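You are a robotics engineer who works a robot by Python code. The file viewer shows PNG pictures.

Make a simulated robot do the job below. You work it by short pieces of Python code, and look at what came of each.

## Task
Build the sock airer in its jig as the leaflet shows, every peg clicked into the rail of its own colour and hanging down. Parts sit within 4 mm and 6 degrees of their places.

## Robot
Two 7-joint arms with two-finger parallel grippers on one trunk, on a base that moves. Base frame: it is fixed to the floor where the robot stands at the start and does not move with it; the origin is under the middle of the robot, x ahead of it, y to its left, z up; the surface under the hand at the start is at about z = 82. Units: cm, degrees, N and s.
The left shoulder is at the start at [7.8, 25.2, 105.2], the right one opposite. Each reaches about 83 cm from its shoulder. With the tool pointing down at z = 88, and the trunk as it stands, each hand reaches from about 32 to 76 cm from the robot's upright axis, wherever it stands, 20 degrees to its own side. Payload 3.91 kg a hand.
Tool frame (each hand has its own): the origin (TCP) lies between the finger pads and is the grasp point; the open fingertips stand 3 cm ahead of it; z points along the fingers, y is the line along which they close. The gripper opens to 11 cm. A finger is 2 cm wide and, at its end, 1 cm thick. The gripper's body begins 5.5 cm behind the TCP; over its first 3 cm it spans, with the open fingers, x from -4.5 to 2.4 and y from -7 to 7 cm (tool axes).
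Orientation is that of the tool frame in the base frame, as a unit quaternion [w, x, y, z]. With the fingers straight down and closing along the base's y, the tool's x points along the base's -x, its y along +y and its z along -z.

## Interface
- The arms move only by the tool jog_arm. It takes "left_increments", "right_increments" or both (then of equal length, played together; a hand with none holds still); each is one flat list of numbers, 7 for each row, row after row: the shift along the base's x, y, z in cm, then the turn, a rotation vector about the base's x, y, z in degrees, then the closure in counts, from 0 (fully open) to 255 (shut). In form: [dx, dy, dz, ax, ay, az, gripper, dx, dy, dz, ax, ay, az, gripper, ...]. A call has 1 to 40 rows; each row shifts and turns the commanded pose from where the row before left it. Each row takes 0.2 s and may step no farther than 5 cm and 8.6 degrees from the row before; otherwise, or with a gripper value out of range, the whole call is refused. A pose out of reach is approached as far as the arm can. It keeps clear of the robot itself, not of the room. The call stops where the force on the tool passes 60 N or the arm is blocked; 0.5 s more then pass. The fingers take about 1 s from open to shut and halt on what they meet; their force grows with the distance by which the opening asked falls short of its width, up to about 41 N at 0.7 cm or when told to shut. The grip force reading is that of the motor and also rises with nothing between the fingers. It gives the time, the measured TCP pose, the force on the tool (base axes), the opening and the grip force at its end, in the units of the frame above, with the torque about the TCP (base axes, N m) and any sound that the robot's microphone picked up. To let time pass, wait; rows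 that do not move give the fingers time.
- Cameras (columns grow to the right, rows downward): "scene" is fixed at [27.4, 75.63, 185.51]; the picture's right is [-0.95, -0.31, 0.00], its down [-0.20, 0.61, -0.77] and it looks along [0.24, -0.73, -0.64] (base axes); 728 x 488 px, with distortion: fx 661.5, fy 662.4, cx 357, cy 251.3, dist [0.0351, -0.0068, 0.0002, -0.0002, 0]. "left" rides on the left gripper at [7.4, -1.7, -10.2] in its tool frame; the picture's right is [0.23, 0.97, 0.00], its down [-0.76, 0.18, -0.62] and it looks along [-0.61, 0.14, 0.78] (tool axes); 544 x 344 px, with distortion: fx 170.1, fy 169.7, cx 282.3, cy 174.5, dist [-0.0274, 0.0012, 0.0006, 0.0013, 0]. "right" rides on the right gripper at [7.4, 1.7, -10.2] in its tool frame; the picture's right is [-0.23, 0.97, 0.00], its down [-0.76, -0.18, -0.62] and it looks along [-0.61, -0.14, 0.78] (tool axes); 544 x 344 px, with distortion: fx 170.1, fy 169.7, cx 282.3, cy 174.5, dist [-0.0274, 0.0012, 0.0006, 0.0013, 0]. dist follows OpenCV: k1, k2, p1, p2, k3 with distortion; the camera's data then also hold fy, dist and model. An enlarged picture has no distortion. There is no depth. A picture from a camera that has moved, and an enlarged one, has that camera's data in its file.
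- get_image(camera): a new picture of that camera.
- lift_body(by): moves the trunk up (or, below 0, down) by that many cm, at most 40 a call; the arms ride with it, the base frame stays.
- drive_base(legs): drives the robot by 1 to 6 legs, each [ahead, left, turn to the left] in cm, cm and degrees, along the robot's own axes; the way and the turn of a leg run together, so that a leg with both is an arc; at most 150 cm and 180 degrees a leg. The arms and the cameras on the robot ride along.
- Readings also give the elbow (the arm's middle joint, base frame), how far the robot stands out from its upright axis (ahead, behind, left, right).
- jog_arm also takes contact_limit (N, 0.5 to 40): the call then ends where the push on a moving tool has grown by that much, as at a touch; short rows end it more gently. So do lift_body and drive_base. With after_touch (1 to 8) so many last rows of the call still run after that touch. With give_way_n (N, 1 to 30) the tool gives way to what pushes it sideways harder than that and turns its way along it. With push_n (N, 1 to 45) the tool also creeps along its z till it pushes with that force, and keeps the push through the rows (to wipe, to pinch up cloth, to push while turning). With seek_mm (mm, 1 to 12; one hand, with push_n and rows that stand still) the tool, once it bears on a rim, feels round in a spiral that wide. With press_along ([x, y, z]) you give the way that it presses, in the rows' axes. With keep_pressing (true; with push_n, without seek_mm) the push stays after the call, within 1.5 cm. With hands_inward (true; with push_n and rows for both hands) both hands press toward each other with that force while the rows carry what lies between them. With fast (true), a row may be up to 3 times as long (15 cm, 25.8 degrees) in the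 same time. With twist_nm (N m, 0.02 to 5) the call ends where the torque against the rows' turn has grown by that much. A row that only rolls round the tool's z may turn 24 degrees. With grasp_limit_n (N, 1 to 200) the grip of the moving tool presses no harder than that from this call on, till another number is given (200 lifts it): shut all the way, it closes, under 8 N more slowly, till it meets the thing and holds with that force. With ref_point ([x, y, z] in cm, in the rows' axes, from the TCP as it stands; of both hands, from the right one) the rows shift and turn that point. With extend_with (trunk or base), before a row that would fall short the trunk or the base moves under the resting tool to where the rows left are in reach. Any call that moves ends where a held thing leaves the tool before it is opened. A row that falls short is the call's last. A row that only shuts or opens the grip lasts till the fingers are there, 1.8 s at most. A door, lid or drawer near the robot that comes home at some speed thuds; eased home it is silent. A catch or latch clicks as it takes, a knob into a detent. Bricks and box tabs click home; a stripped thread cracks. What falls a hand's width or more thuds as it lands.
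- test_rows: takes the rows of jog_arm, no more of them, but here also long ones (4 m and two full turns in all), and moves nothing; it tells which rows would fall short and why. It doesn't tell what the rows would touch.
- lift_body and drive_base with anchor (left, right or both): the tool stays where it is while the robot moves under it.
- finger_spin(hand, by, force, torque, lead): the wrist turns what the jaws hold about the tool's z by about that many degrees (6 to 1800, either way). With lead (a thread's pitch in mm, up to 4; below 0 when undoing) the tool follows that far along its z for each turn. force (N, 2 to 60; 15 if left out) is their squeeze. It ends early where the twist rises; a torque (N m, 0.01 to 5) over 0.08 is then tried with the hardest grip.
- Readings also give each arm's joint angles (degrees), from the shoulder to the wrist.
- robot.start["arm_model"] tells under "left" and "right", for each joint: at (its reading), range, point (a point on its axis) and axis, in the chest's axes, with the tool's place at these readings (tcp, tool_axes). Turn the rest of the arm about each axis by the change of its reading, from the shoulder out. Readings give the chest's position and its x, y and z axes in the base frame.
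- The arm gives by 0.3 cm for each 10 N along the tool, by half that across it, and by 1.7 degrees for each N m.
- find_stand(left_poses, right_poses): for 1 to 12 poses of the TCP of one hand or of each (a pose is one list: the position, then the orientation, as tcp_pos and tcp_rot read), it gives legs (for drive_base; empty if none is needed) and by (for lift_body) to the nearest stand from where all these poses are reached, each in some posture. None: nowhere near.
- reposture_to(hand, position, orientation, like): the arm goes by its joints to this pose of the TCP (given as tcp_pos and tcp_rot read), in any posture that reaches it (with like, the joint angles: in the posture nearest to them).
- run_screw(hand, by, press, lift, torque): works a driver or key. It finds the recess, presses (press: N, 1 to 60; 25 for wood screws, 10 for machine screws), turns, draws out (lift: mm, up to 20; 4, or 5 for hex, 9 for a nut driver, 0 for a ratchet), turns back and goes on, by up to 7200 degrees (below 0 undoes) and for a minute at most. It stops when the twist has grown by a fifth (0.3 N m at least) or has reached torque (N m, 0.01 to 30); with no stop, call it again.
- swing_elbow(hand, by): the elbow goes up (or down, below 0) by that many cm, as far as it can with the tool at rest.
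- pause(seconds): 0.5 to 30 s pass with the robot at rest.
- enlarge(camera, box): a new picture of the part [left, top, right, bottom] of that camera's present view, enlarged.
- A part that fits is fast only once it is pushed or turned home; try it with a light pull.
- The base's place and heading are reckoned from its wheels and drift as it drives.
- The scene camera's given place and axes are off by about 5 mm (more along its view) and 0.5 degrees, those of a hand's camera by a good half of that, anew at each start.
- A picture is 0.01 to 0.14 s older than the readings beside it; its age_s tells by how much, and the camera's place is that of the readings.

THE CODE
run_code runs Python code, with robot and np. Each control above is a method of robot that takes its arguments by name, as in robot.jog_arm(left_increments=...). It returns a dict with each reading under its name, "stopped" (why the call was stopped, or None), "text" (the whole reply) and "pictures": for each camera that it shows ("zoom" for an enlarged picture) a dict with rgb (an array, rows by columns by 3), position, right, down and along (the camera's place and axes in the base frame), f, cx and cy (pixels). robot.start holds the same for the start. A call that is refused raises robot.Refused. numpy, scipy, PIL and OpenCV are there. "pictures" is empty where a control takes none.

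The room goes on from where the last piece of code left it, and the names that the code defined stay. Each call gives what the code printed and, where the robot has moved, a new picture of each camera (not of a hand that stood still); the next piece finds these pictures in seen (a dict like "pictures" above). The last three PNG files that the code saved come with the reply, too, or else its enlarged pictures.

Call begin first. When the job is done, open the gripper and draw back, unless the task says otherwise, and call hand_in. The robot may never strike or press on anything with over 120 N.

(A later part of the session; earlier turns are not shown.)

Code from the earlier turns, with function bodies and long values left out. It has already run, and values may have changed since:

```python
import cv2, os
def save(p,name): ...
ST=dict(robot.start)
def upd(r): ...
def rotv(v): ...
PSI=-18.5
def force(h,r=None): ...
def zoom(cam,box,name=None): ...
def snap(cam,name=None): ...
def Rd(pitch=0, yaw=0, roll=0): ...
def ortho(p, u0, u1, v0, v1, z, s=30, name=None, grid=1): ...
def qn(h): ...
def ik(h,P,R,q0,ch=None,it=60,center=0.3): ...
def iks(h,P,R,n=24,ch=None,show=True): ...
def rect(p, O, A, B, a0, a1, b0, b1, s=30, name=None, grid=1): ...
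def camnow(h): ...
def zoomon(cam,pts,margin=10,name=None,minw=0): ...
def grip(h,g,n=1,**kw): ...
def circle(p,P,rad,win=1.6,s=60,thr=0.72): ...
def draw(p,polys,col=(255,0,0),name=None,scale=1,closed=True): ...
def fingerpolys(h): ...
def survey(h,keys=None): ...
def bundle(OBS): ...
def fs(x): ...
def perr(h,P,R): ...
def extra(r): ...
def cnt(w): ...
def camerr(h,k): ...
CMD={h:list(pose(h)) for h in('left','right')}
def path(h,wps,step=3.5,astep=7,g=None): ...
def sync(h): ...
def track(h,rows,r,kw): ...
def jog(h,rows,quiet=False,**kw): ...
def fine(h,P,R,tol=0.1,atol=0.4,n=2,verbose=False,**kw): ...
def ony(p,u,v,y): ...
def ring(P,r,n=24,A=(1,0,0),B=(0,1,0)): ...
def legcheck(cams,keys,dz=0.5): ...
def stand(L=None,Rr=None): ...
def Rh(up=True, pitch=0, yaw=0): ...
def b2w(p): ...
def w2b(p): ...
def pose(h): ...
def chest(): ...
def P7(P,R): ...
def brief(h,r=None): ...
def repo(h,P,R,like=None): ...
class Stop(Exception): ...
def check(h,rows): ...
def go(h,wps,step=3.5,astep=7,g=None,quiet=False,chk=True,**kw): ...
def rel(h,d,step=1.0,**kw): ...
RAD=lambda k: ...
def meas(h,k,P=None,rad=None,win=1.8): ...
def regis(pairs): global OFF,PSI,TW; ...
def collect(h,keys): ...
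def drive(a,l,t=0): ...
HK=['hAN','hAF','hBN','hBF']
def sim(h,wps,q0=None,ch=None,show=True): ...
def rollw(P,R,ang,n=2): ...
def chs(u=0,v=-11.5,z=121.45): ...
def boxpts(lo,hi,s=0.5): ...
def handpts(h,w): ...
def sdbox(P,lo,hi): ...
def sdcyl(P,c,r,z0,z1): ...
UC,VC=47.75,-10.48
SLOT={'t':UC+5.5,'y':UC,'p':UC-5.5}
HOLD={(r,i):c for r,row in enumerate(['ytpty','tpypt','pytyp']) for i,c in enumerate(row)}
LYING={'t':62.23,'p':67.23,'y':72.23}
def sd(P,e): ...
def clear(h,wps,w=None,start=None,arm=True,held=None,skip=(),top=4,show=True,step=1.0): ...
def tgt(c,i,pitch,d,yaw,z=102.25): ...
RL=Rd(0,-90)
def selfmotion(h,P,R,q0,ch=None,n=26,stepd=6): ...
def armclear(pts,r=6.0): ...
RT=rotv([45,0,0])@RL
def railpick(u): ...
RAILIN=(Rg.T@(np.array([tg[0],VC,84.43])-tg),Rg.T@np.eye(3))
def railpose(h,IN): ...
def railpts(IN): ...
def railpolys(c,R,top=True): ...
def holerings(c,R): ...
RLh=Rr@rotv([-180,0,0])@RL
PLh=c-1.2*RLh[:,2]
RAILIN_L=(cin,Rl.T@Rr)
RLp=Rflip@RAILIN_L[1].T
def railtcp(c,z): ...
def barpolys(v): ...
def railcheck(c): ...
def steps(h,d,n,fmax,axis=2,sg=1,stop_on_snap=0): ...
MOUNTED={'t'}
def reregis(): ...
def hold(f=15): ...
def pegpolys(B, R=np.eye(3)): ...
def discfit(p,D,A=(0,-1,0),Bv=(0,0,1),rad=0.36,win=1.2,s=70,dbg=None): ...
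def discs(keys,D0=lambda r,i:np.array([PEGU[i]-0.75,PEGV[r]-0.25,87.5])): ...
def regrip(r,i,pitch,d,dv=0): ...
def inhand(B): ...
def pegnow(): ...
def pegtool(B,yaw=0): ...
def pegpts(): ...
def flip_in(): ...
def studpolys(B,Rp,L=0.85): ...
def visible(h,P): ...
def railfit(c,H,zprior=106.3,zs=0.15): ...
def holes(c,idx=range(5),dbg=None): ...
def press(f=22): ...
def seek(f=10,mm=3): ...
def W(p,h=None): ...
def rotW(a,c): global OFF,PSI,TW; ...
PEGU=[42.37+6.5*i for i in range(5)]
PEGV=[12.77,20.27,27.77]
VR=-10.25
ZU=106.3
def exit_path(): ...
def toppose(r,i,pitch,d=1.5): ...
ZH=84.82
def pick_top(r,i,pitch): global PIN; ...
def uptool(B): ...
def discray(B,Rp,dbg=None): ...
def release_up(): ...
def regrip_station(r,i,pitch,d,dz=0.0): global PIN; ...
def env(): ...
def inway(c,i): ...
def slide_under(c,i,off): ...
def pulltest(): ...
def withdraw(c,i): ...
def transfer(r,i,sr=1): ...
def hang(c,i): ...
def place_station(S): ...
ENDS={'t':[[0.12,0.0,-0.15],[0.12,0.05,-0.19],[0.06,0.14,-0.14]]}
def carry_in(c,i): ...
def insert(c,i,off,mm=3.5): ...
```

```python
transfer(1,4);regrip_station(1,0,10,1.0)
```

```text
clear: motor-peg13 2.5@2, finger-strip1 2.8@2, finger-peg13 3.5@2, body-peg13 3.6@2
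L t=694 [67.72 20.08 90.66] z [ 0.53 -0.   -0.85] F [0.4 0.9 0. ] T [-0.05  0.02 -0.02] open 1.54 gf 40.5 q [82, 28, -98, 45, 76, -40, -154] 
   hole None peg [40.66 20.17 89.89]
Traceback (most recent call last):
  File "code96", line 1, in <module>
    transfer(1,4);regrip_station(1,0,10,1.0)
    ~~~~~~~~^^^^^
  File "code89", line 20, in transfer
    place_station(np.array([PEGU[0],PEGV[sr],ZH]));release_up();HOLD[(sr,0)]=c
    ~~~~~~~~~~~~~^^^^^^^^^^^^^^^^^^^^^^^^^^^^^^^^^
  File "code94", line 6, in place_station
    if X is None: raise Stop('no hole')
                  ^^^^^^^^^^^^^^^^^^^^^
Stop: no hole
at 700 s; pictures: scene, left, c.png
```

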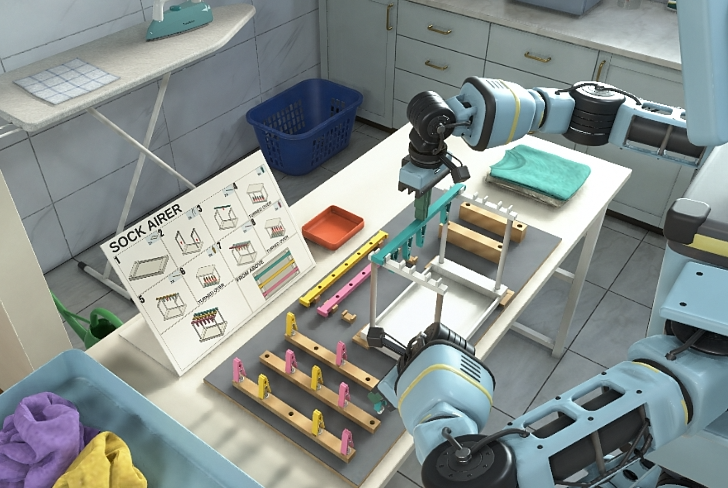

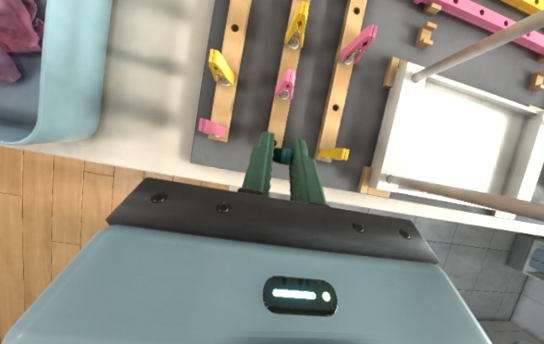

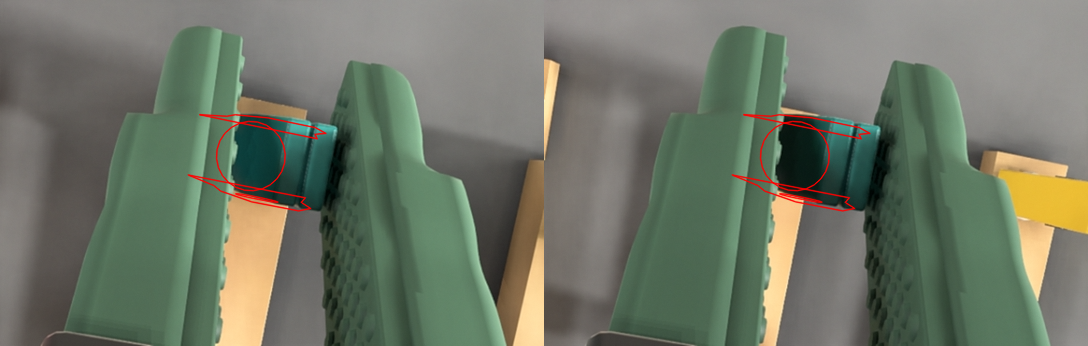

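```python
def place_station(S):
    w=[uptool(S+[-3.5,0,8]),uptool(S+[-3.5,0,5])]
    if clear('left',w,held=pegpts(),show=False)<0.5: raise Stop('clearance')
    go('left',w,step=2.5,quiet=True);upd(robot.pause(seconds=0.5))
    X=meas('left','s',S,0.475,1.2);B,Rp=pegnow();print('   hole',X,'peg',B)
    if X is None: raise Stop('no hole')
    T=np.array([0.5*(X[0]+S[0])+0.05,0.5*(X[1]+S[1]),S[2]+1.25]);P,R=uptool(T)
    go('left',[(P+[0,0,1.5],R),(P,R)],step=1.0,quiet=True,chk=False);fine('left',P,R,tol=0.12)
    jog('left',[[0,0,-0.15,0,0,0,255]]*6+[[0]*6+[255]]*3,quiet=True);B,Rp=pegnow();print('   tried',B-S,force('left').round(1))
    if B[2]-S[2]>0.62:
        rel('left',[0,0,0.6],step=0.3,quiet=True)
        r=jog('left',[[0]*6+[255]]*3,quiet=True,push_n=6,seek_mm=4,press_along=[0,0,-1])
    else:
        rel('left',[0,0,S[2]+0.02-B[2]],step=0.15,quiet=True);upd(robot.pause(seconds=0.5))
    B,Rp=pegnow();print('   seated',B-S,force('left').round(1))
    draw(zoomon('left',[B+[0,0,2]],0,minw=100),pegpolys(B,Rp),name='b.png')
    if B[2]-S[2]>0.3: raise Stop('not seated')
place_station(np.array([PEGU[0],PEGV[1],ZH]));release_up();HOLD[(1,0)]='t'
regrip_station(1,0,10,1.0)
```

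```text
hole [42.19 20.29 84.82] peg [38.95 20.32 89.75]
   tried [ 0.12 -0.08  0.74] [0.  1.8 9.4]
   >> the left tool went since the first touch: [0.36, -0.13, -0.78] | stopped in row 3 (left hand): it sank and bears again, or is held from two sides; the commanded pose is now the measured one
L t=717 [42.07 20.17 90.68] z [ 0.53  0.01 -0.85] F [0.5 0.8 1.1] T [ 0.07  0.05 -0.02] open 1.5 gf 41.4 q [80, 65, -106, 118, 33, -54, -104] stopped in row 3 (left hand): it sank and bears again, or is held from two sides; the commanded pose is now the measured one
   seated [ 0.39 -0.01  0.02] [0.5 0.8 1.1]
clear: motor-board 2.3@2, finger-strip1 2.6@2, motor-table 3.3@2, finger-pegw20 3.3@2
   disc off [0.   0.04 0.12] min [0.06 0.03 0.07] 0.37 0.006 86 True
L t=725 [41.41 20.29 89.16] z [ 0.98 -0.   -0.18] F [0.  0.9 0.1] T [0.03 0.02 0.01] open 1.51 gf 41.0 q [53, 61, -105, 111, -52, -67, -54] 
   disc off [ 0.   -0.07 -0.04] min [-0.03 -0.07 -0.01] 0.39 0.006 54 True
PIN [-4.04  0.07  1.73]
at 728 s; pictures: scene, left, b.png, a.png
```

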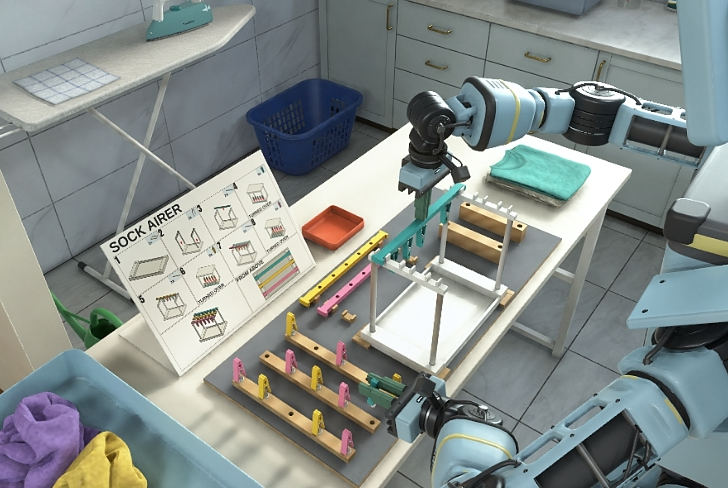

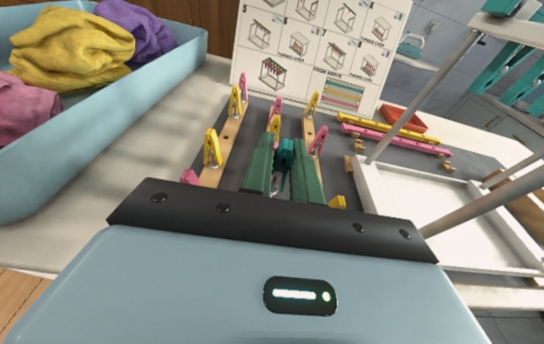

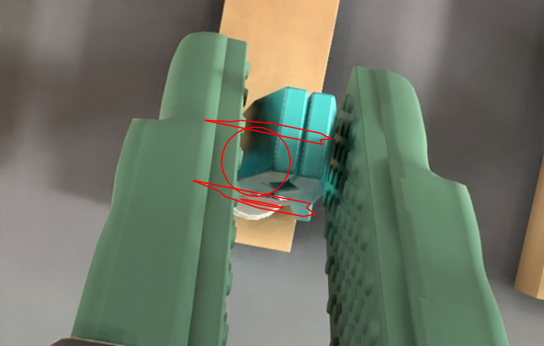

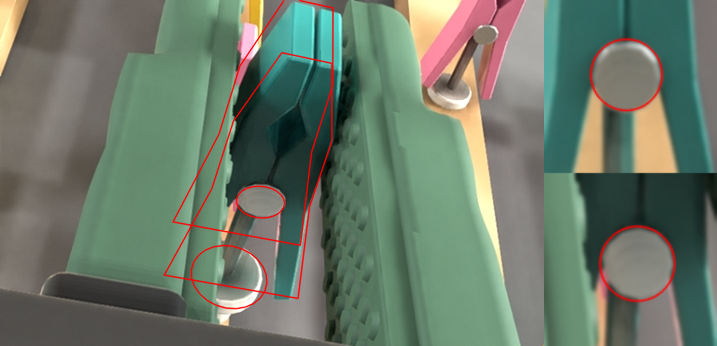

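```python
hang('t',3)
```

```text
clear: held-railt 0.7@8, finger-hungt4 1.7@8, finger-hungt2 1.9@8, finger-legNL 2.0@4
   peg vs hole [ 0.04  0.05 -1.17] F [ 0.1 -0.2 -0.5] R [-0.3 -0.6 23.4]
   >> the left tool went since the first touch: [0.21, 0.13, 0.78] | heard: snap | stopped in row 3 (left hand): it sank and bears again, or is held from two sides; the commanded pose is now the measured one
L t=748 [ 52.37 -15.06 101.93] z [ 0.98 -0.01  0.17] F [ 0.4 -1.2 -8.4] T [ 0.02  0.15 -0.02] open 1.5 gf 40.4 q [48, 5, -77, 82, -60, -72, 94] stopped in row 3 (left hand): it sank and bears again, or is held from two sides; the commanded pose is now the measured one
   end vs nominal [ 0.12  0.01 -0.09] aimed [ 0.05  0.03 -0.  ] R [ 0.6 -1.2 21.8]
   pull [ 2.  -0.5  6.5] moved -0.04
clear: finger-hungt2 1.2@0, finger-hungt4 1.2@0, finger-hungwt2 1.4@0, finger-hungwt4 1.4@0
at 761 s; pictures: scene, left, a.png, b.png
```

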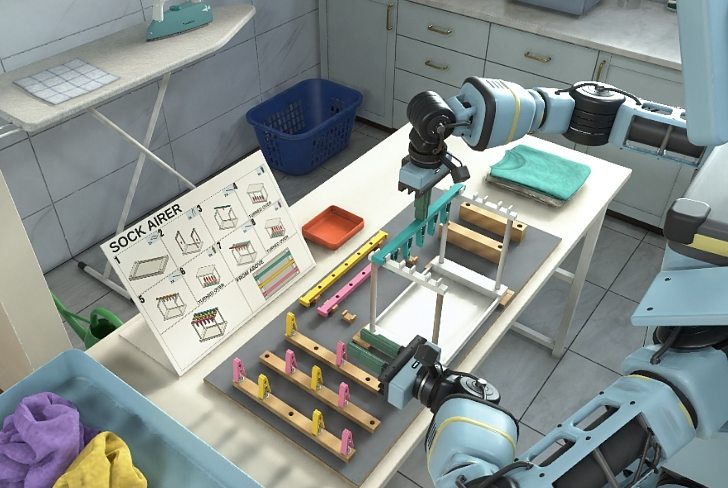

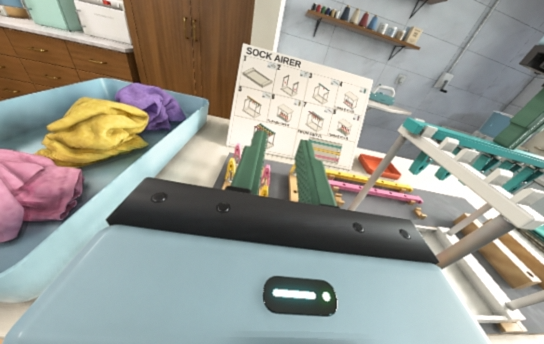

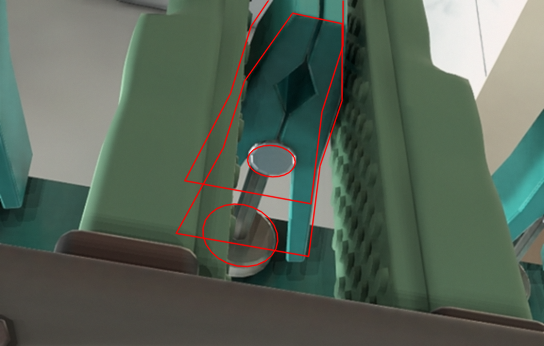

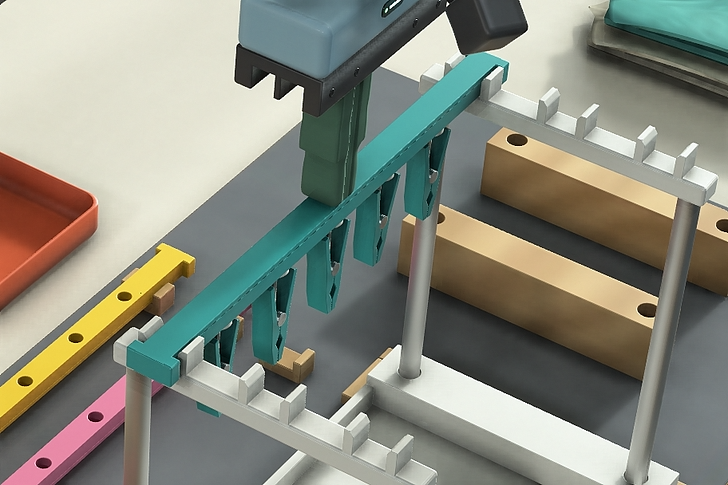

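```python
def unpress():
    sync('right');rel('right',[0,0,1.5],step=0.4,quiet=True);sync('right');rel('right',[0,0,5],step=2,quiet=True)
def reregis(poses):
    prs=[]
    for P,R in poses:
        go('right',[(P,R)],quiet=True,g=0);prs+=collect('right',HK+[c+'%d'%i for c in LYING for i in(2,3,4)])
    regis(prs)
def to_near():
    unpress()
    w=[([46,-40,120],Rd(0,0))];assert clear('right',w)>2;go('right',w,quiet=True)
    w=[([44,22,112],Rh(True,-50)),([42,24,121],RL)];assert clear('left',w)>2;go('left',w,quiet=True)
    drive(12.7,0)
    r=upd(robot.lift_body(by=-5));extra(r);sync('left');sync('right');print(chest()[0])
    reregis([([56,-42,112],Rd(0,-30)),([58,-41,104],Rd(0,-30)),([64,-36,104],Rd(0,-90))])
to_near();brief('left');brief('right')
save(snap('right'),'a.png')
```

```text
clear: >3
clear: >3
[7.67, -14.63, -19.2] None [ 11.95 -11.63   0.  ] -0.47886139945090633
[ 14.15 -11.91 121.67]
regis n=14 yaw 0.06 shift at features [0.01 0.19] rms 0.025 max 0.08
L t=782 [ 55.16  23.86 115.97] z [-0.    0.01 -1.  ] F [-0.4  0.1 -0.3] T [-0.01 -0.   -0.02] open 2.72 gf 0.1 q [106, 63, -61, 108, 97, -116, -44] 
R t=782 [ 63.96 -35.65 104.06] z [ 0. -0. -1.] F [ 0.4 -0.4 -0.8] T [ 0.   -0.01  0.  ] open 10.97 gf 0.0 q [104, 43, -80, 94, -93, 97, -39]
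at 782 s; pictures: scene, right, left, a.png
```

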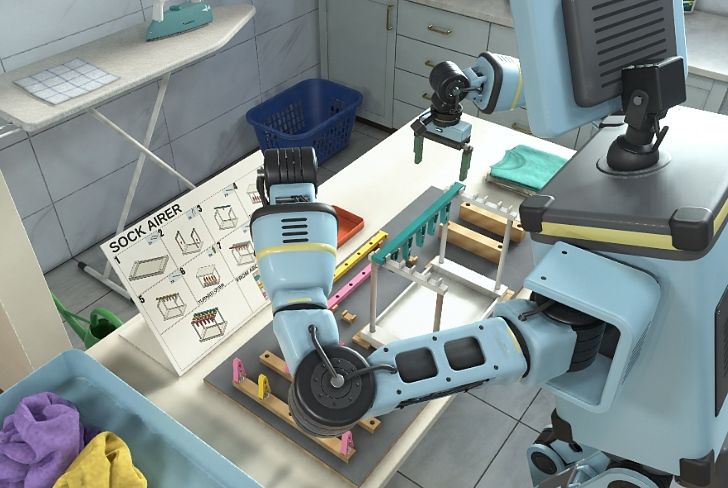

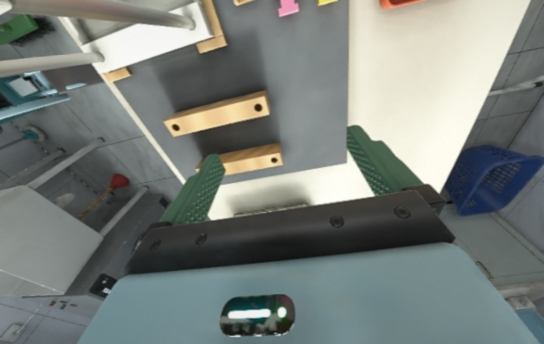

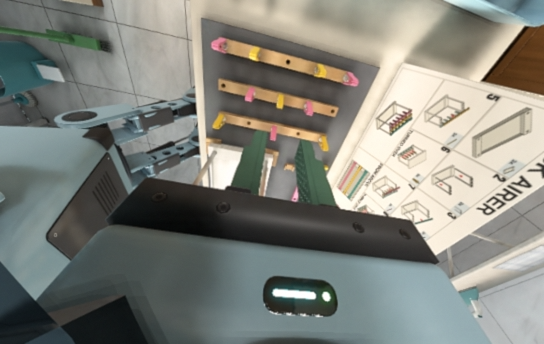

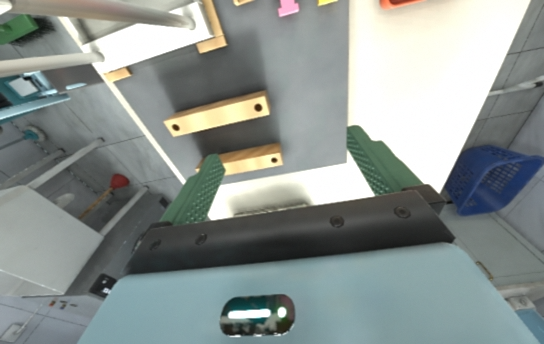

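```python
def rail_approach(c):
    u=LYING[c];G=railpick(u)
    w=[([u-1,-32,104],RT),(G+[0,-3,6],RT),(G+[0,0,3.5],RT)]
    cl=clear('right',w+[(G,RT)],3.2,top=6)
    if cl<0.1: raise Stop('clearance')
    go('right',w[:2],g=cnt(3.2),step=3,astep=6,quiet=True);go('right',w[2:],step=1,contact_limit=5)
    prs=collect('right',[c+'%d'%i for i in range(5)]);e=np.mean([a-b for a,b in prs],0);print(len(prs),e)
    return G+e*[1,0,0],e
G,e=rail_approach('y')
p=zoom('right',[250,60,544,230]);ortho(p,68,84,-28,-8,84.5,30,'a.png');
```

```text
clear: finger-tray 0.2@3, finger-board 0.3@3, finger-lyingy 0.8@3, finger-lyingp 1.1@3, finger-table 1.3@3, motor-lyingy 2.3@3
R t=787 [ 72.22 -19.99  89.72] z [ 0.    0.71 -0.71] F [-0.2 -0.2 -0.1] T [-0.    0.01  0.01] open 3.24 gf 0.0 q [81, 22, -68, 58, -76, 65, -70] 
4 [-0.06 -0.08  0.  ]
at 788 s; pictures: scene, right, a.png
```

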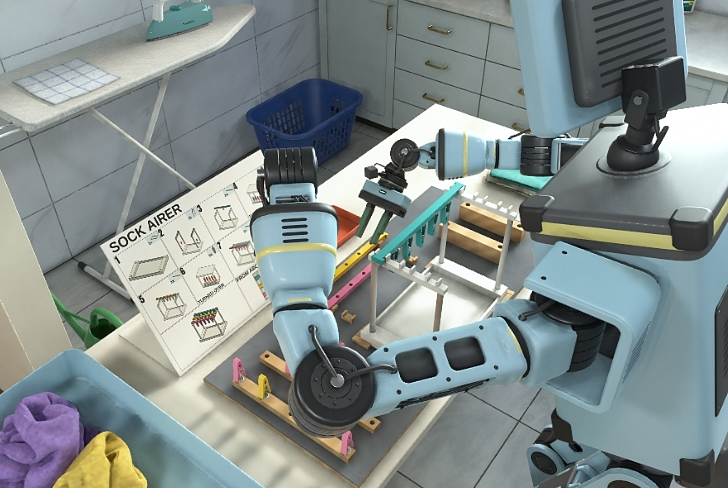

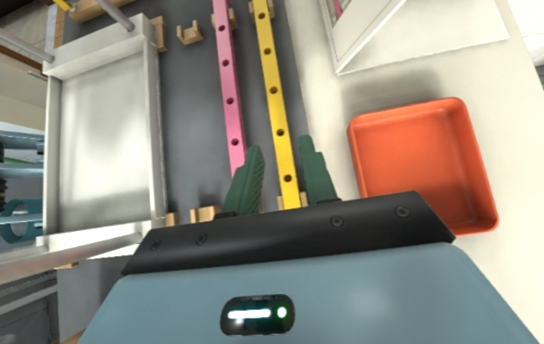

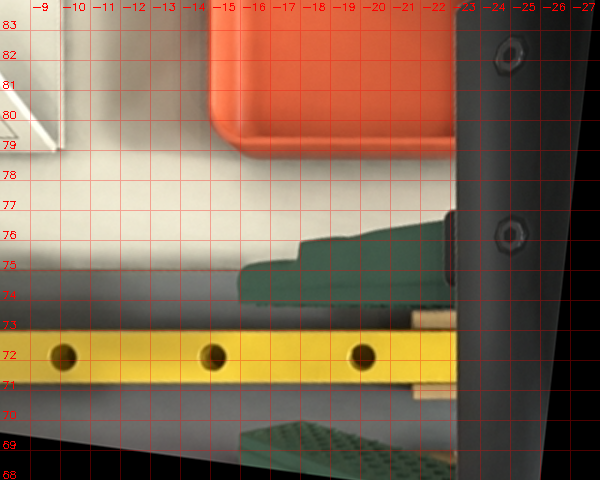

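```python
_env1=env
def env():
    E=_env1();E['tray']=('b',[78.8,-28,82],[92,-14,85]);return E
def rail_lift(c,G,e):
    global RAILIN
    go('right',[(G+[0,0,0.05],RT)],step=0.6,contact_limit=4)
    grip('right',255,n=3)
    if not 1.3<ST['right_opening']<1.8: raise Stop('grip')
    tg,Rg=pose('right')
    RAILIN=(Rg.T@(np.array([tg[0],VC+e[1],84.5])-tg),Rg.T@np.eye(3))
    rel('right',[0,0,2.5],step=0.5,contact_limit=6,quiet=True)
    if ST['stopped']: raise Stop('lift')
    LYING.pop(c)
    rel('right',[0,0,4],step=1.5,quiet=True)
def rail_present():
    global RLh,PLh
    TH=70;H=np.array([60,-8,134.]);Rrail=rotv([TH,0,0])
    RRh=Rrail@RAILIN[1].T;PRh=H-RRh@RAILIN[0]
    RLh=rotv([TH-180,0,0])@RL;PLh=H-1.2*RLh[:,2]
    w=[([66,-21,104],RT),([65,-22,118],RT),(PRh,RRh)]
    if clear('right',w,held=railpts(RAILIN))<1: raise Stop('clearance')
    wl=[([56,18,128],rotv([-55,0,0])@RL),(PLh-9*RLh[:,2],RLh)]
    if clear('left',wl)<1: raise Stop('clearance')
    go('right',w,step=3,astep=6);go('left',wl,g=cnt(4.5))
    c,Rr=railpose('right',RAILIN);RLh=Rr@rotv([-180,0,0])@RL;PLh=c-1.2*RLh[:,2]
    go('left',[(PLh-5*RLh[:,2],RLh)],step=2,quiet=True)
    go('left',[(PLh,RLh)],step=1,contact_limit=4);fine('left',PLh,RLh,verbose=True)
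    c,Rr=railpose('right',RAILIN)
    a=draw(zoom('right',[190,0,370,215]),railpolys(c,Rr)[1:]+holerings(c,Rr));b=draw(zoom('left',[190,0,370,215]),railpolys(c,Rr)[:1])
    save(np.hstack([a,b]),'a.png')
rail_lift('y',G,e);rail_present()
```

```text
R t=790 [ 72.12 -20.2   86.19] z [ 0.    0.71 -0.71] F [-1.   0.3  0. ] T [0.   0.02 0.03] open 3.24 gf 0.1 q [78, 20, -68, 53, -75, 64, -75] 
R t=791 [ 72.12 -20.03  86.16] z [-0.    0.7  -0.71] F [0.5 0.1 0. ] T [-0.06 -0.02  0.01] open 1.53 gf 41.0 q [79, 20, -68, 52, -76, 64, -75] 
clear: forearm-railt 5.7@2, forearm-barR 6.0@2, held-lyingp 6.0@0, held-leaflet 6.7@0
clear: forearm-tub 6.5@1
R t=798 [ 60.12 -12.7  125.75] z [-0.    0.91  0.42] F [-0.1 -0.4 -0.5] T [-0.02 -0.01  0.01] open 1.53 gf 41.0 q [66, 21, -34, 102, -46, 38, -62] 
L t=802 [ 59.72   1.77 130.65] z [ 0.   -0.94  0.35] F [-0.5 -0.9  0.6] T [-0.03  0.01  0.03] open 4.49 gf 0.0 q [68, 38, -25, 104, 144, -48, -54] 
L t=805 [ 60.08  -6.67 133.51] z [ 0.   -0.94  0.33] F [ 0.5  0.1 -1.1] T [0.01 0.   0.01] open 4.49 gf 0.1 q [78, 30, -35, 104, 135, -38, -48] 
  end [-0.13  0.05  0.08] [-0.25 -0.05 -0.23]
at 806 s; pictures: scene, right, left, a.png
```

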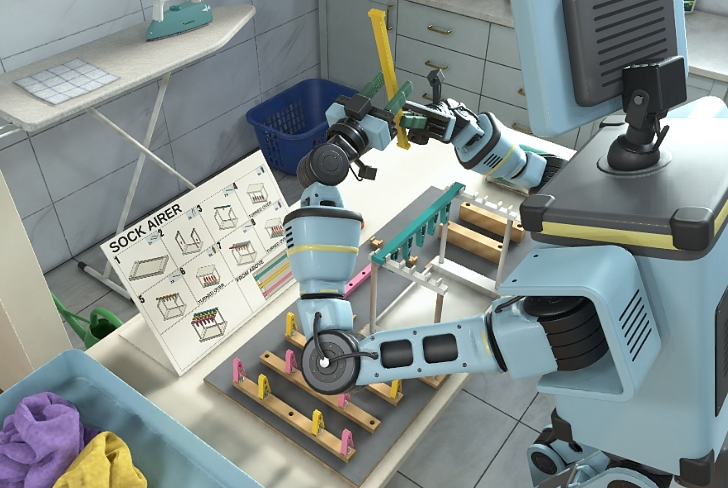

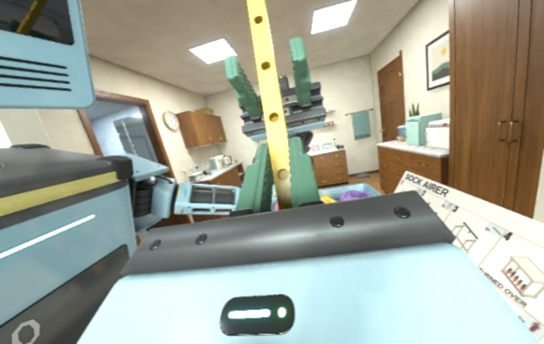

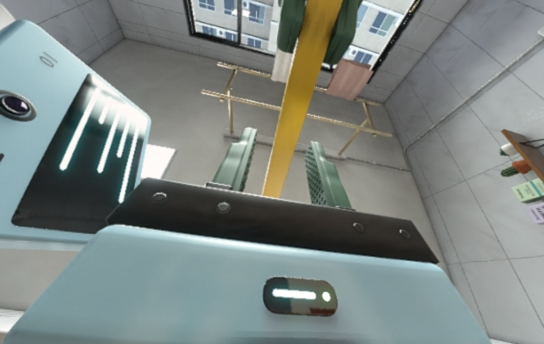

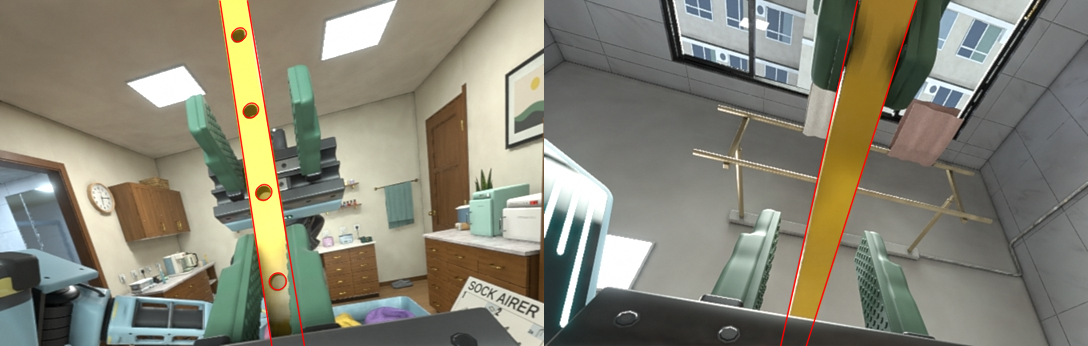

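```python
def railtcp(c,z): return np.array([SLOT[c],-10.38,z])-RLp@RAILIN_L[0]
def rail_hand(c):
    global RAILIN_L,RLp
    grip('left',255,n=3)
    if not 1.3<ST['left_opening']<1.8: raise Stop('grip')
    cc,Rr=railpose('right',RAILIN);tl,Rl=pose('left')
    cin=Rl.T@(cc-tl);print(cin);cin[1]=0
    RAILIN_L=(cin,Rl.T@Rr)
    grip('right',cnt(4.5),n=2,quiet=True);sync('right');sync('left')
    t,R=CMD['right']
    go('right',[(t-6*R[:,2]+[0,-3,0],R),([58,-36,122],rotv([60,0,0])@RL)],step=2.5,quiet=True)
    RLp=rotv([180,0,0])@RAILIN_L[1].T
    w=[([58,-6,132],rotv([-55,0,0])@RL),(railtcp(c,118),RLp),(railtcp(c,110),RLp)]
    if clear('left',w,held=railpts(RAILIN_L))<1: raise Stop('clearance')
    go('left',w[:2],step=3,astep=6,quiet=True);go('left',w[2:],step=1.5,contact_limit=4)
    go('left',[(railtcp(c,108.6),RLp)],step=0.6,contact_limit=3);fine('left',railtcp(c,108.6),RLp,verbose=True)
    w=[([max(SLOT[c]-1.2,45),-30,115],rotv([30,0,0])@RL)];clear('right',w,11);go('right',w,g=0,step=2.5)
    railcheck(c)
rail_hand('y')
```

```text
L t=807 [ 60.17  -6.93 133.57] z [-0.   -0.94  0.34] F [-1.4  0.7  0.6] T [ 0.01  0.   -0.05] open 1.55 gf 40.9 q [78, 30, -34, 103, 135, -39, -49] 
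[-0.04 -0.08  1.17]
clear: held-barL 1.7@2, held-barR 1.7@2, finger-railt 3.0@2, held-railt 3.9@2
L t=820 [ 47.74 -10.34 111.22] z [-0. -0. -1.] F [ 0.2  0.2 -0.4] T [ 0.   -0.01  0.01] open 1.55 gf 40.4 q [124, 18, -88, 113, 106, -90, 5] 
L t=821 [ 47.63 -10.51 109.66] z [-0. -0. -1.] F [-0.5  0.2  0. ] T [-0.02 -0.02 -0.04] open 1.55 gf 41.2 q [123, 18, -89, 114, 104, -89, 6] 
  end [0.05 0.07 0.02] [0.   0.12 0.17]
clear: finger-barR 6.1@0
R t=824 [ 46.52 -29.75 115.09] z [ 0.01  0.5  -0.86] F [-0.3  0.4 -0.6] T [0. 0. 0.] open 11.01 gf 0.0 q [92, 58, -48, 130, -69, 88, -16] 
rail [ 47.72 -10.46 108.54] [-0. -1.  0.] [ 0. -0. -1.]
at 825 s; pictures: scene, right, left, a.png
```

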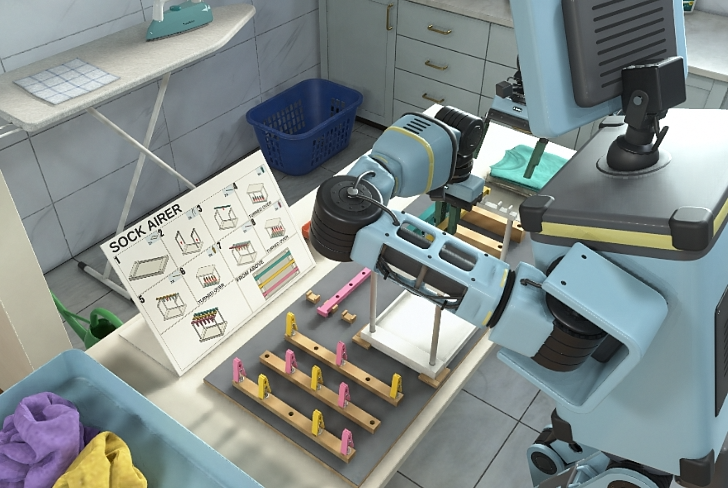

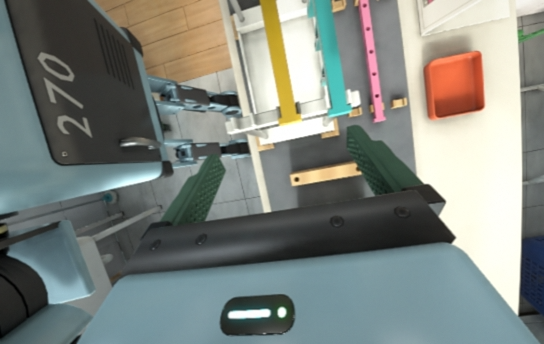

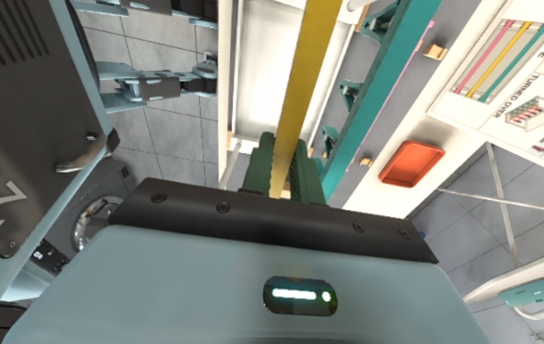

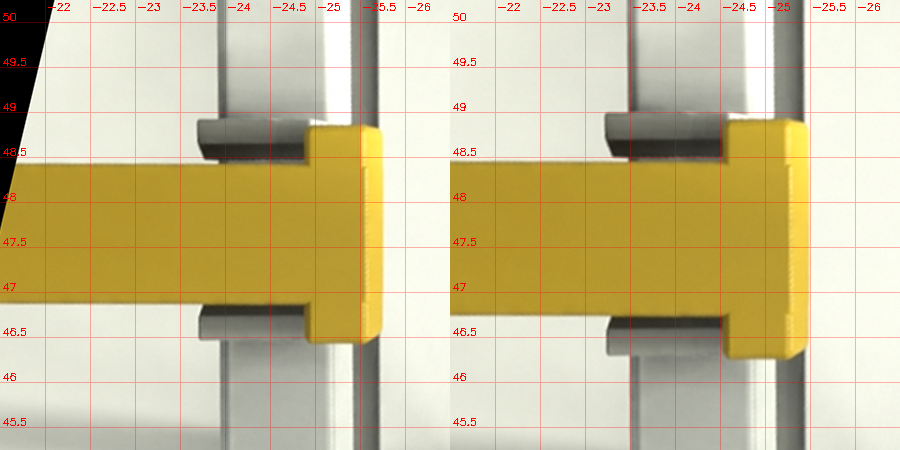

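```python
def rail_lay(c):
    r=rel('left',[0,0,-2.0],step=0.15,contact_limit=3)
    cc=railpose('left',RAILIN_L)[0];print('rail centre',cc)
    if cc[2]>107.3: raise Stop('rail high')
    grip('left',cnt(3.0),n=2,quiet=True);sync('left');rel('left',[0,0,8],step=2,quiet=True)
    MOUNTED.add(c)
    go('left',[([max(SLOT[c],45),-2,117],rotv([25,0,0])@RL)],g=0,quiet=True)
    upd(robot.pause(seconds=0.6));ims=[]
    for cam,v in(('left',3),('right',-24)):
        p=zoomon(cam,[[SLOT[c],v,107]],0,minw=90)
        ims.append(ortho(p,SLOT[c]-2.5,SLOT[c]+2.5,v-2.5,v+2.5,107.55,90,grid=0.5))
    save(np.hstack(ims),'a.png')
rail_lay('y')
```

```text
>> stopped in row 13 (left hand): the force on the tool changed by as much as was asked; the commanded pose now lies on the row's line, as far along as the tool got
L t=828 [ 47.67 -10.44 108.3 ] z [-0.01 -0.   -1.  ] F [-1.4  0.3  0.5] T [-0.    0.03  0.02] open 1.55 gf 41.2 q [121, 18, -90, 114, 102, -88, 6] stopped in row 13 (left hand): the force on the tool changed by as much as was asked; the commanded pose now lies on the row's line, as far along as the tool got
rail centre [ 47.66 -10.48 107.13]
at 832 s; pictures: scene, left, a.png
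```

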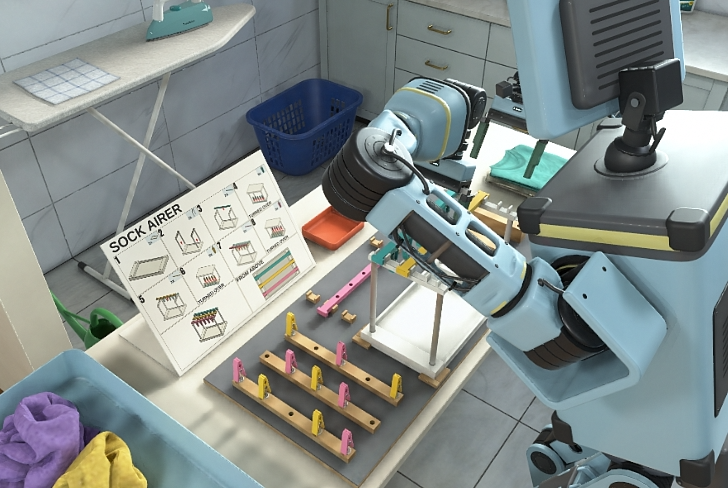

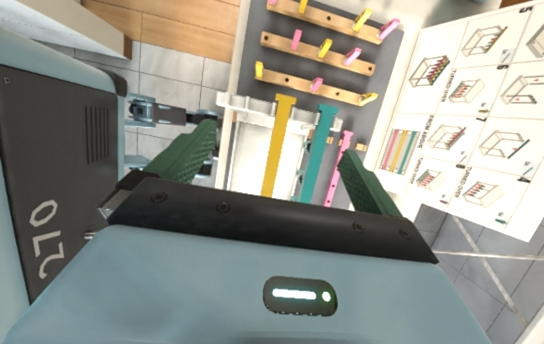

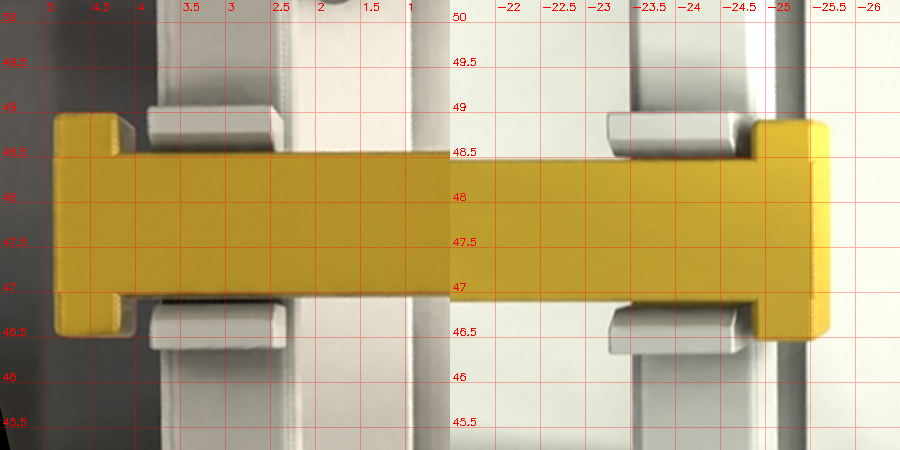

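```python
def lattice(apply=True,near=None):
    global PEGU,PEGV
    upd(robot.pause(seconds=0.5));E=[];Wt=[]
    for r in range(3):
        for i in range(5):
            if (r,i) in HOLD: continue
            P=np.array([PEGU[i],PEGV[r],ZH])
            if not visible('left',P): continue
            X=meas('left','s',P,0.475,1.3)
            if X is not None: E.append(X-P);Wt.append(1/np.linalg.norm(P-camnow('left')['position'])**3);print('   ',(r,i),(X-P)[:2],end='')
    if not E: print('no holes');return None
    e=np.average(E,0,Wt);print('\n   lattice off',e)
    if apply: PEGU=[u+e[0] for u in PEGU];PEGV=[v+e[1] for v in PEGV]
    return e
go('right',[([52,-42,120],Rd(0,0))],quiet=True)
P,R=toppose(0,4,82)
w=[([52,16,120],RL),([60,18,108],Rh(True,-82)),(P+[0,0,7],R)]
print(clear('left',w+[(P,R)],3.0,skip=('peg04','pegw04')),check('left',path('left',w+[(P,R)])))
go('left',w,g=cnt(3.0),step=3,astep=7)
lattice()
B=np.array([PEGU[4],PEGV[0],ZH]);draw(zoomon('left',[B+[0,0,3]],0,minw=100),pegpolys(B),name='a.png',scale=1.3);
```

```text
clear: finger-strip0 2.8@3, forearm-barL 8.4@3, forearm-railt 8.6@3
2.772183255125779 None
L t=841 [68.43 12.59 97.7 ] z [ 0.14 -0.   -0.99] F [-0.  -0.9 -0.6] T [ 0.02  0.02 -0.02] open 3.02 gf 0.1 q [112, 41, -103, 90, 87, -74, -130] 
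    (0, 3) [0.08 0.08]
   lattice off [0.08 0.08 0.  ]
at 842 s; pictures: scene, right, left, a.png
```

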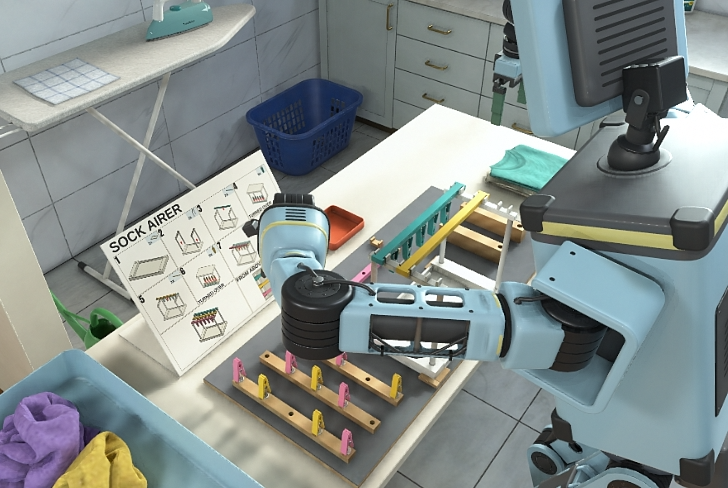

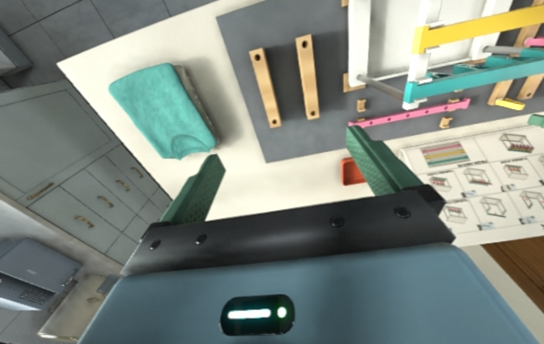

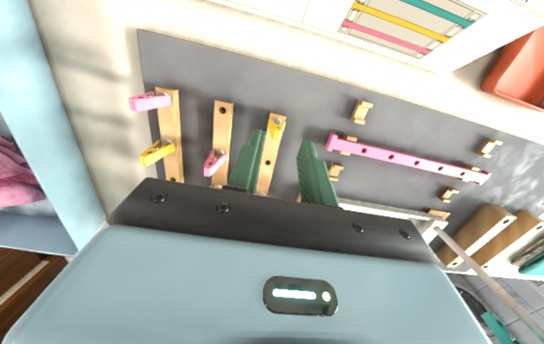

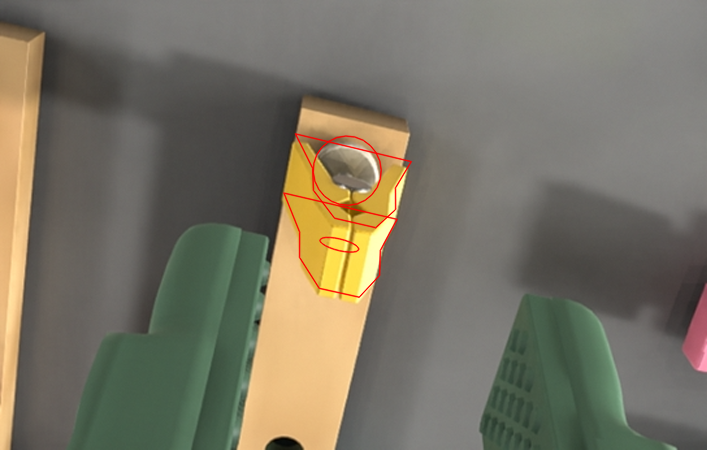

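```python
pick_top(0,4,82);os.replace('a.png','c.png')
S=np.array([PEGU[0],PEGV[1],ZH])
print(check('left',path('left',[uptool(S+[-3.5,0,8]),uptool(S+[-3.5,0,5]),uptool(S)])))
def place_station(S,back=2.0):
    w=[uptool(S+[-back,0,8]),uptool(S+[-back,0,6])]
    if clear('left',w+[uptool(S+[0,0,3]),uptool(S+[0,0,1.5])],held=pegpts(),show=False)<0.5: raise Stop('clearance')
    go('left',w,step=2.5,quiet=True);upd(robot.pause(seconds=0.5))
    X=meas('left','s',S,0.475,1.2);B,Rp=pegnow();print('   hole',X,'peg',B)
    if X is None: raise Stop('no hole')
    T=np.array([0.5*(X[0]+S[0])+0.08,0.5*(X[1]+S[1]),S[2]+1.25]);P,R=uptool(T)
    go('left',[(P+[0,0,1.5],R),(P,R)],step=1.0,quiet=True,chk=False);fine('left',P,R,tol=0.12)
    jog('left',[[0,0,-0.15,0,0,0,255]]*5+[[0]*6+[255]]*3,quiet=True);B,Rp=pegnow();print('   tried',B-S,force('left').round(1))
    if B[2]-S[2]>0.62 or force('left')[2]>3:
        rel('left',[0,0,0.5],step=0.3,quiet=True)
        r=jog('left',[[0]*6+[255]]*3,quiet=True,push_n=5,seek_mm=4,press_along=[0,0,-1])
    else:
        rel('left',[0,0,S[2]+0.02-B[2]],step=0.15,quiet=True);upd(robot.pause(seconds=0.5))
    B,Rp=pegnow();print('   seated',B-S,force('left').round(1))
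    draw(zoomon('left',[B+[0,0,2]],0,minw=100),pegpolys(B,Rp),name='b.png')
    if B[2]-S[2]>0.3: raise Stop('not seated')
place_station(S,1.0);release_up();HOLD[(1,0)]='y'
```

```text
L t=845 [68.33 12.96 90.63] z [ 0.14 -0.   -0.99] F [1.1 0.4 0.6] T [-0.01 -0.06  0.  ] open 1.57 gf 41.3 q [105, 40, -105, 87, 82, -68, -130] 
left hand would fall short: row 8, 9 (row 8: joint 4 at its end (1 is at the shoulder); short by 1.7 cm and 0.0 degrees; another posture of the arm reaches the last pose; with extend_with the robot looks for a place from which the rows are in reach)
Traceback (most recent call last):
  File "code105", line 21, in <module>
    place_station(S,1.0);release_up();HOLD[(1,0)]='y'
    ~~~~~~~~~~~~~^^^^^^^
  File "code105", line 7, in place_station
    go('left',w,step=2.5,quiet=True);upd(robot.pause(seconds=0.5))
    ~~^^^^^^^^^^^^^^^^^^^^^^^^^^^^^^
  File "code43", line 42, in go
    if t: raise Stop(t)
          ^^^^^^^^^^^^^
Stop: left hand would fall short: row 12 (row 12: joint 4 at its end (1 is at the shoulder); short by 2.3 cm and 0.0 degrees; the last pose is in reach with the trunk moved by 5.0 cm; with extend_with the robot looks for a place from which the rows are in reach)
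at 847 s; pictures: scene, left, c.png
```

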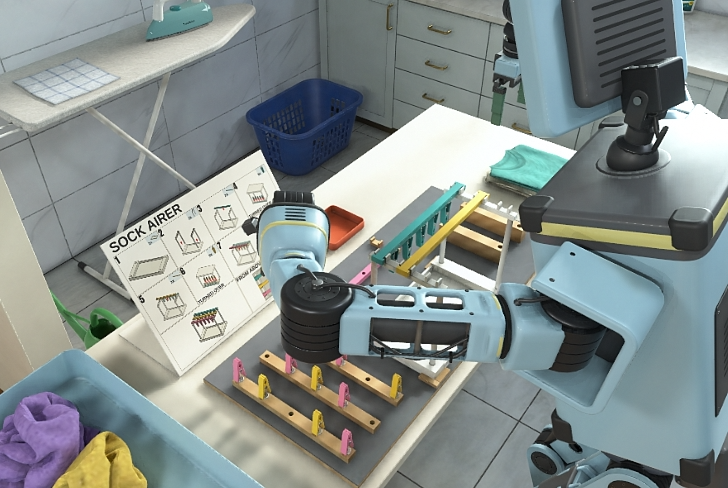

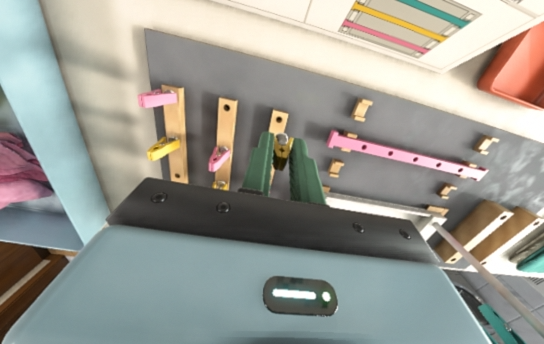

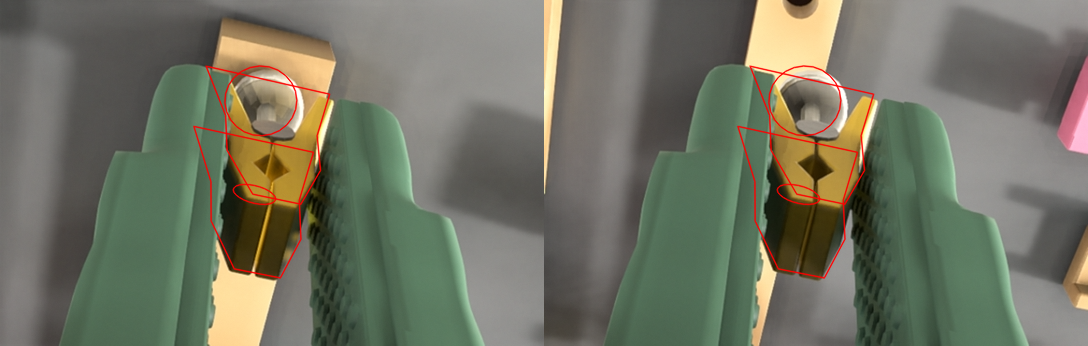

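```python
def to_far():
    t,R=CMD['left'];w=[([58,20,108],R)]
    if clear('left',w)<1: raise Stop('clearance')
    go('left',w,quiet=True)
    r=upd(robot.lift_body(by=5));extra(r);sync('left');sync('right')
    drive(-12,0,-(ST['robot x, y, heading'][2]-PSI));print(chest()[0])
    reregis([([50,-40,114],Rd(0,0)),([53,-41,104],Rd(0,0)),([54,-38,106],Rd(10,-30))])
to_far()
PEGU=[42.37+6.5*i for i in range(5)];PEGV=[12.77,20.3,27.8]
t,R=CMD['left'];go('left',[([45,20.3,101],R)],quiet=True);lattice()
S=np.array([PEGU[0],PEGV[1],ZH]);place_station(S,1.0);release_up();HOLD[(1,0)]='y'
```

```text
clear: >3
[-3.8, -11.24, -18.5] None [ -0.01 -11.98   0.  ] 0.2851296453864052
[ -1.5  -11.91 126.11]
regis n=14 yaw -0.07 shift at features [0.24 0.17] rms 0.051 max 0.09
    (0, 1) [0.24 0.32]    (2, 2) [0.15 0.12]
   lattice off [0.19 0.22 0.  ]
   hole [42.57 20.55 84.82] peg [41.43 20.63 90.91]
   tried [ 0.23 -0.06  0.87] [-1.9  1.3  4.2]
   >> the left tool went since the first touch: [0.1, 0.03, -0.74] | stopped in row 3 (left hand): it sank and bears again, or is held from two sides; the commanded pose is now the measured one
L t=871 [42.71 20.54 90.68] z [ 0.13  0.   -0.99] F [0.3 0.5 0.2] T [ 0.05 -0.03  0.02] open 1.57 gf 41.2 q [62, 58, -74, 105, 63, -77, -133] stopped in row 3 (left hand): it sank and bears again, or is held from two sides; the commanded pose is now the measured one
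   seated [0.18 0.02 0.05] [0.3 0.5 0.2]
at 873 s; pictures: scene, right, left, b.png
```

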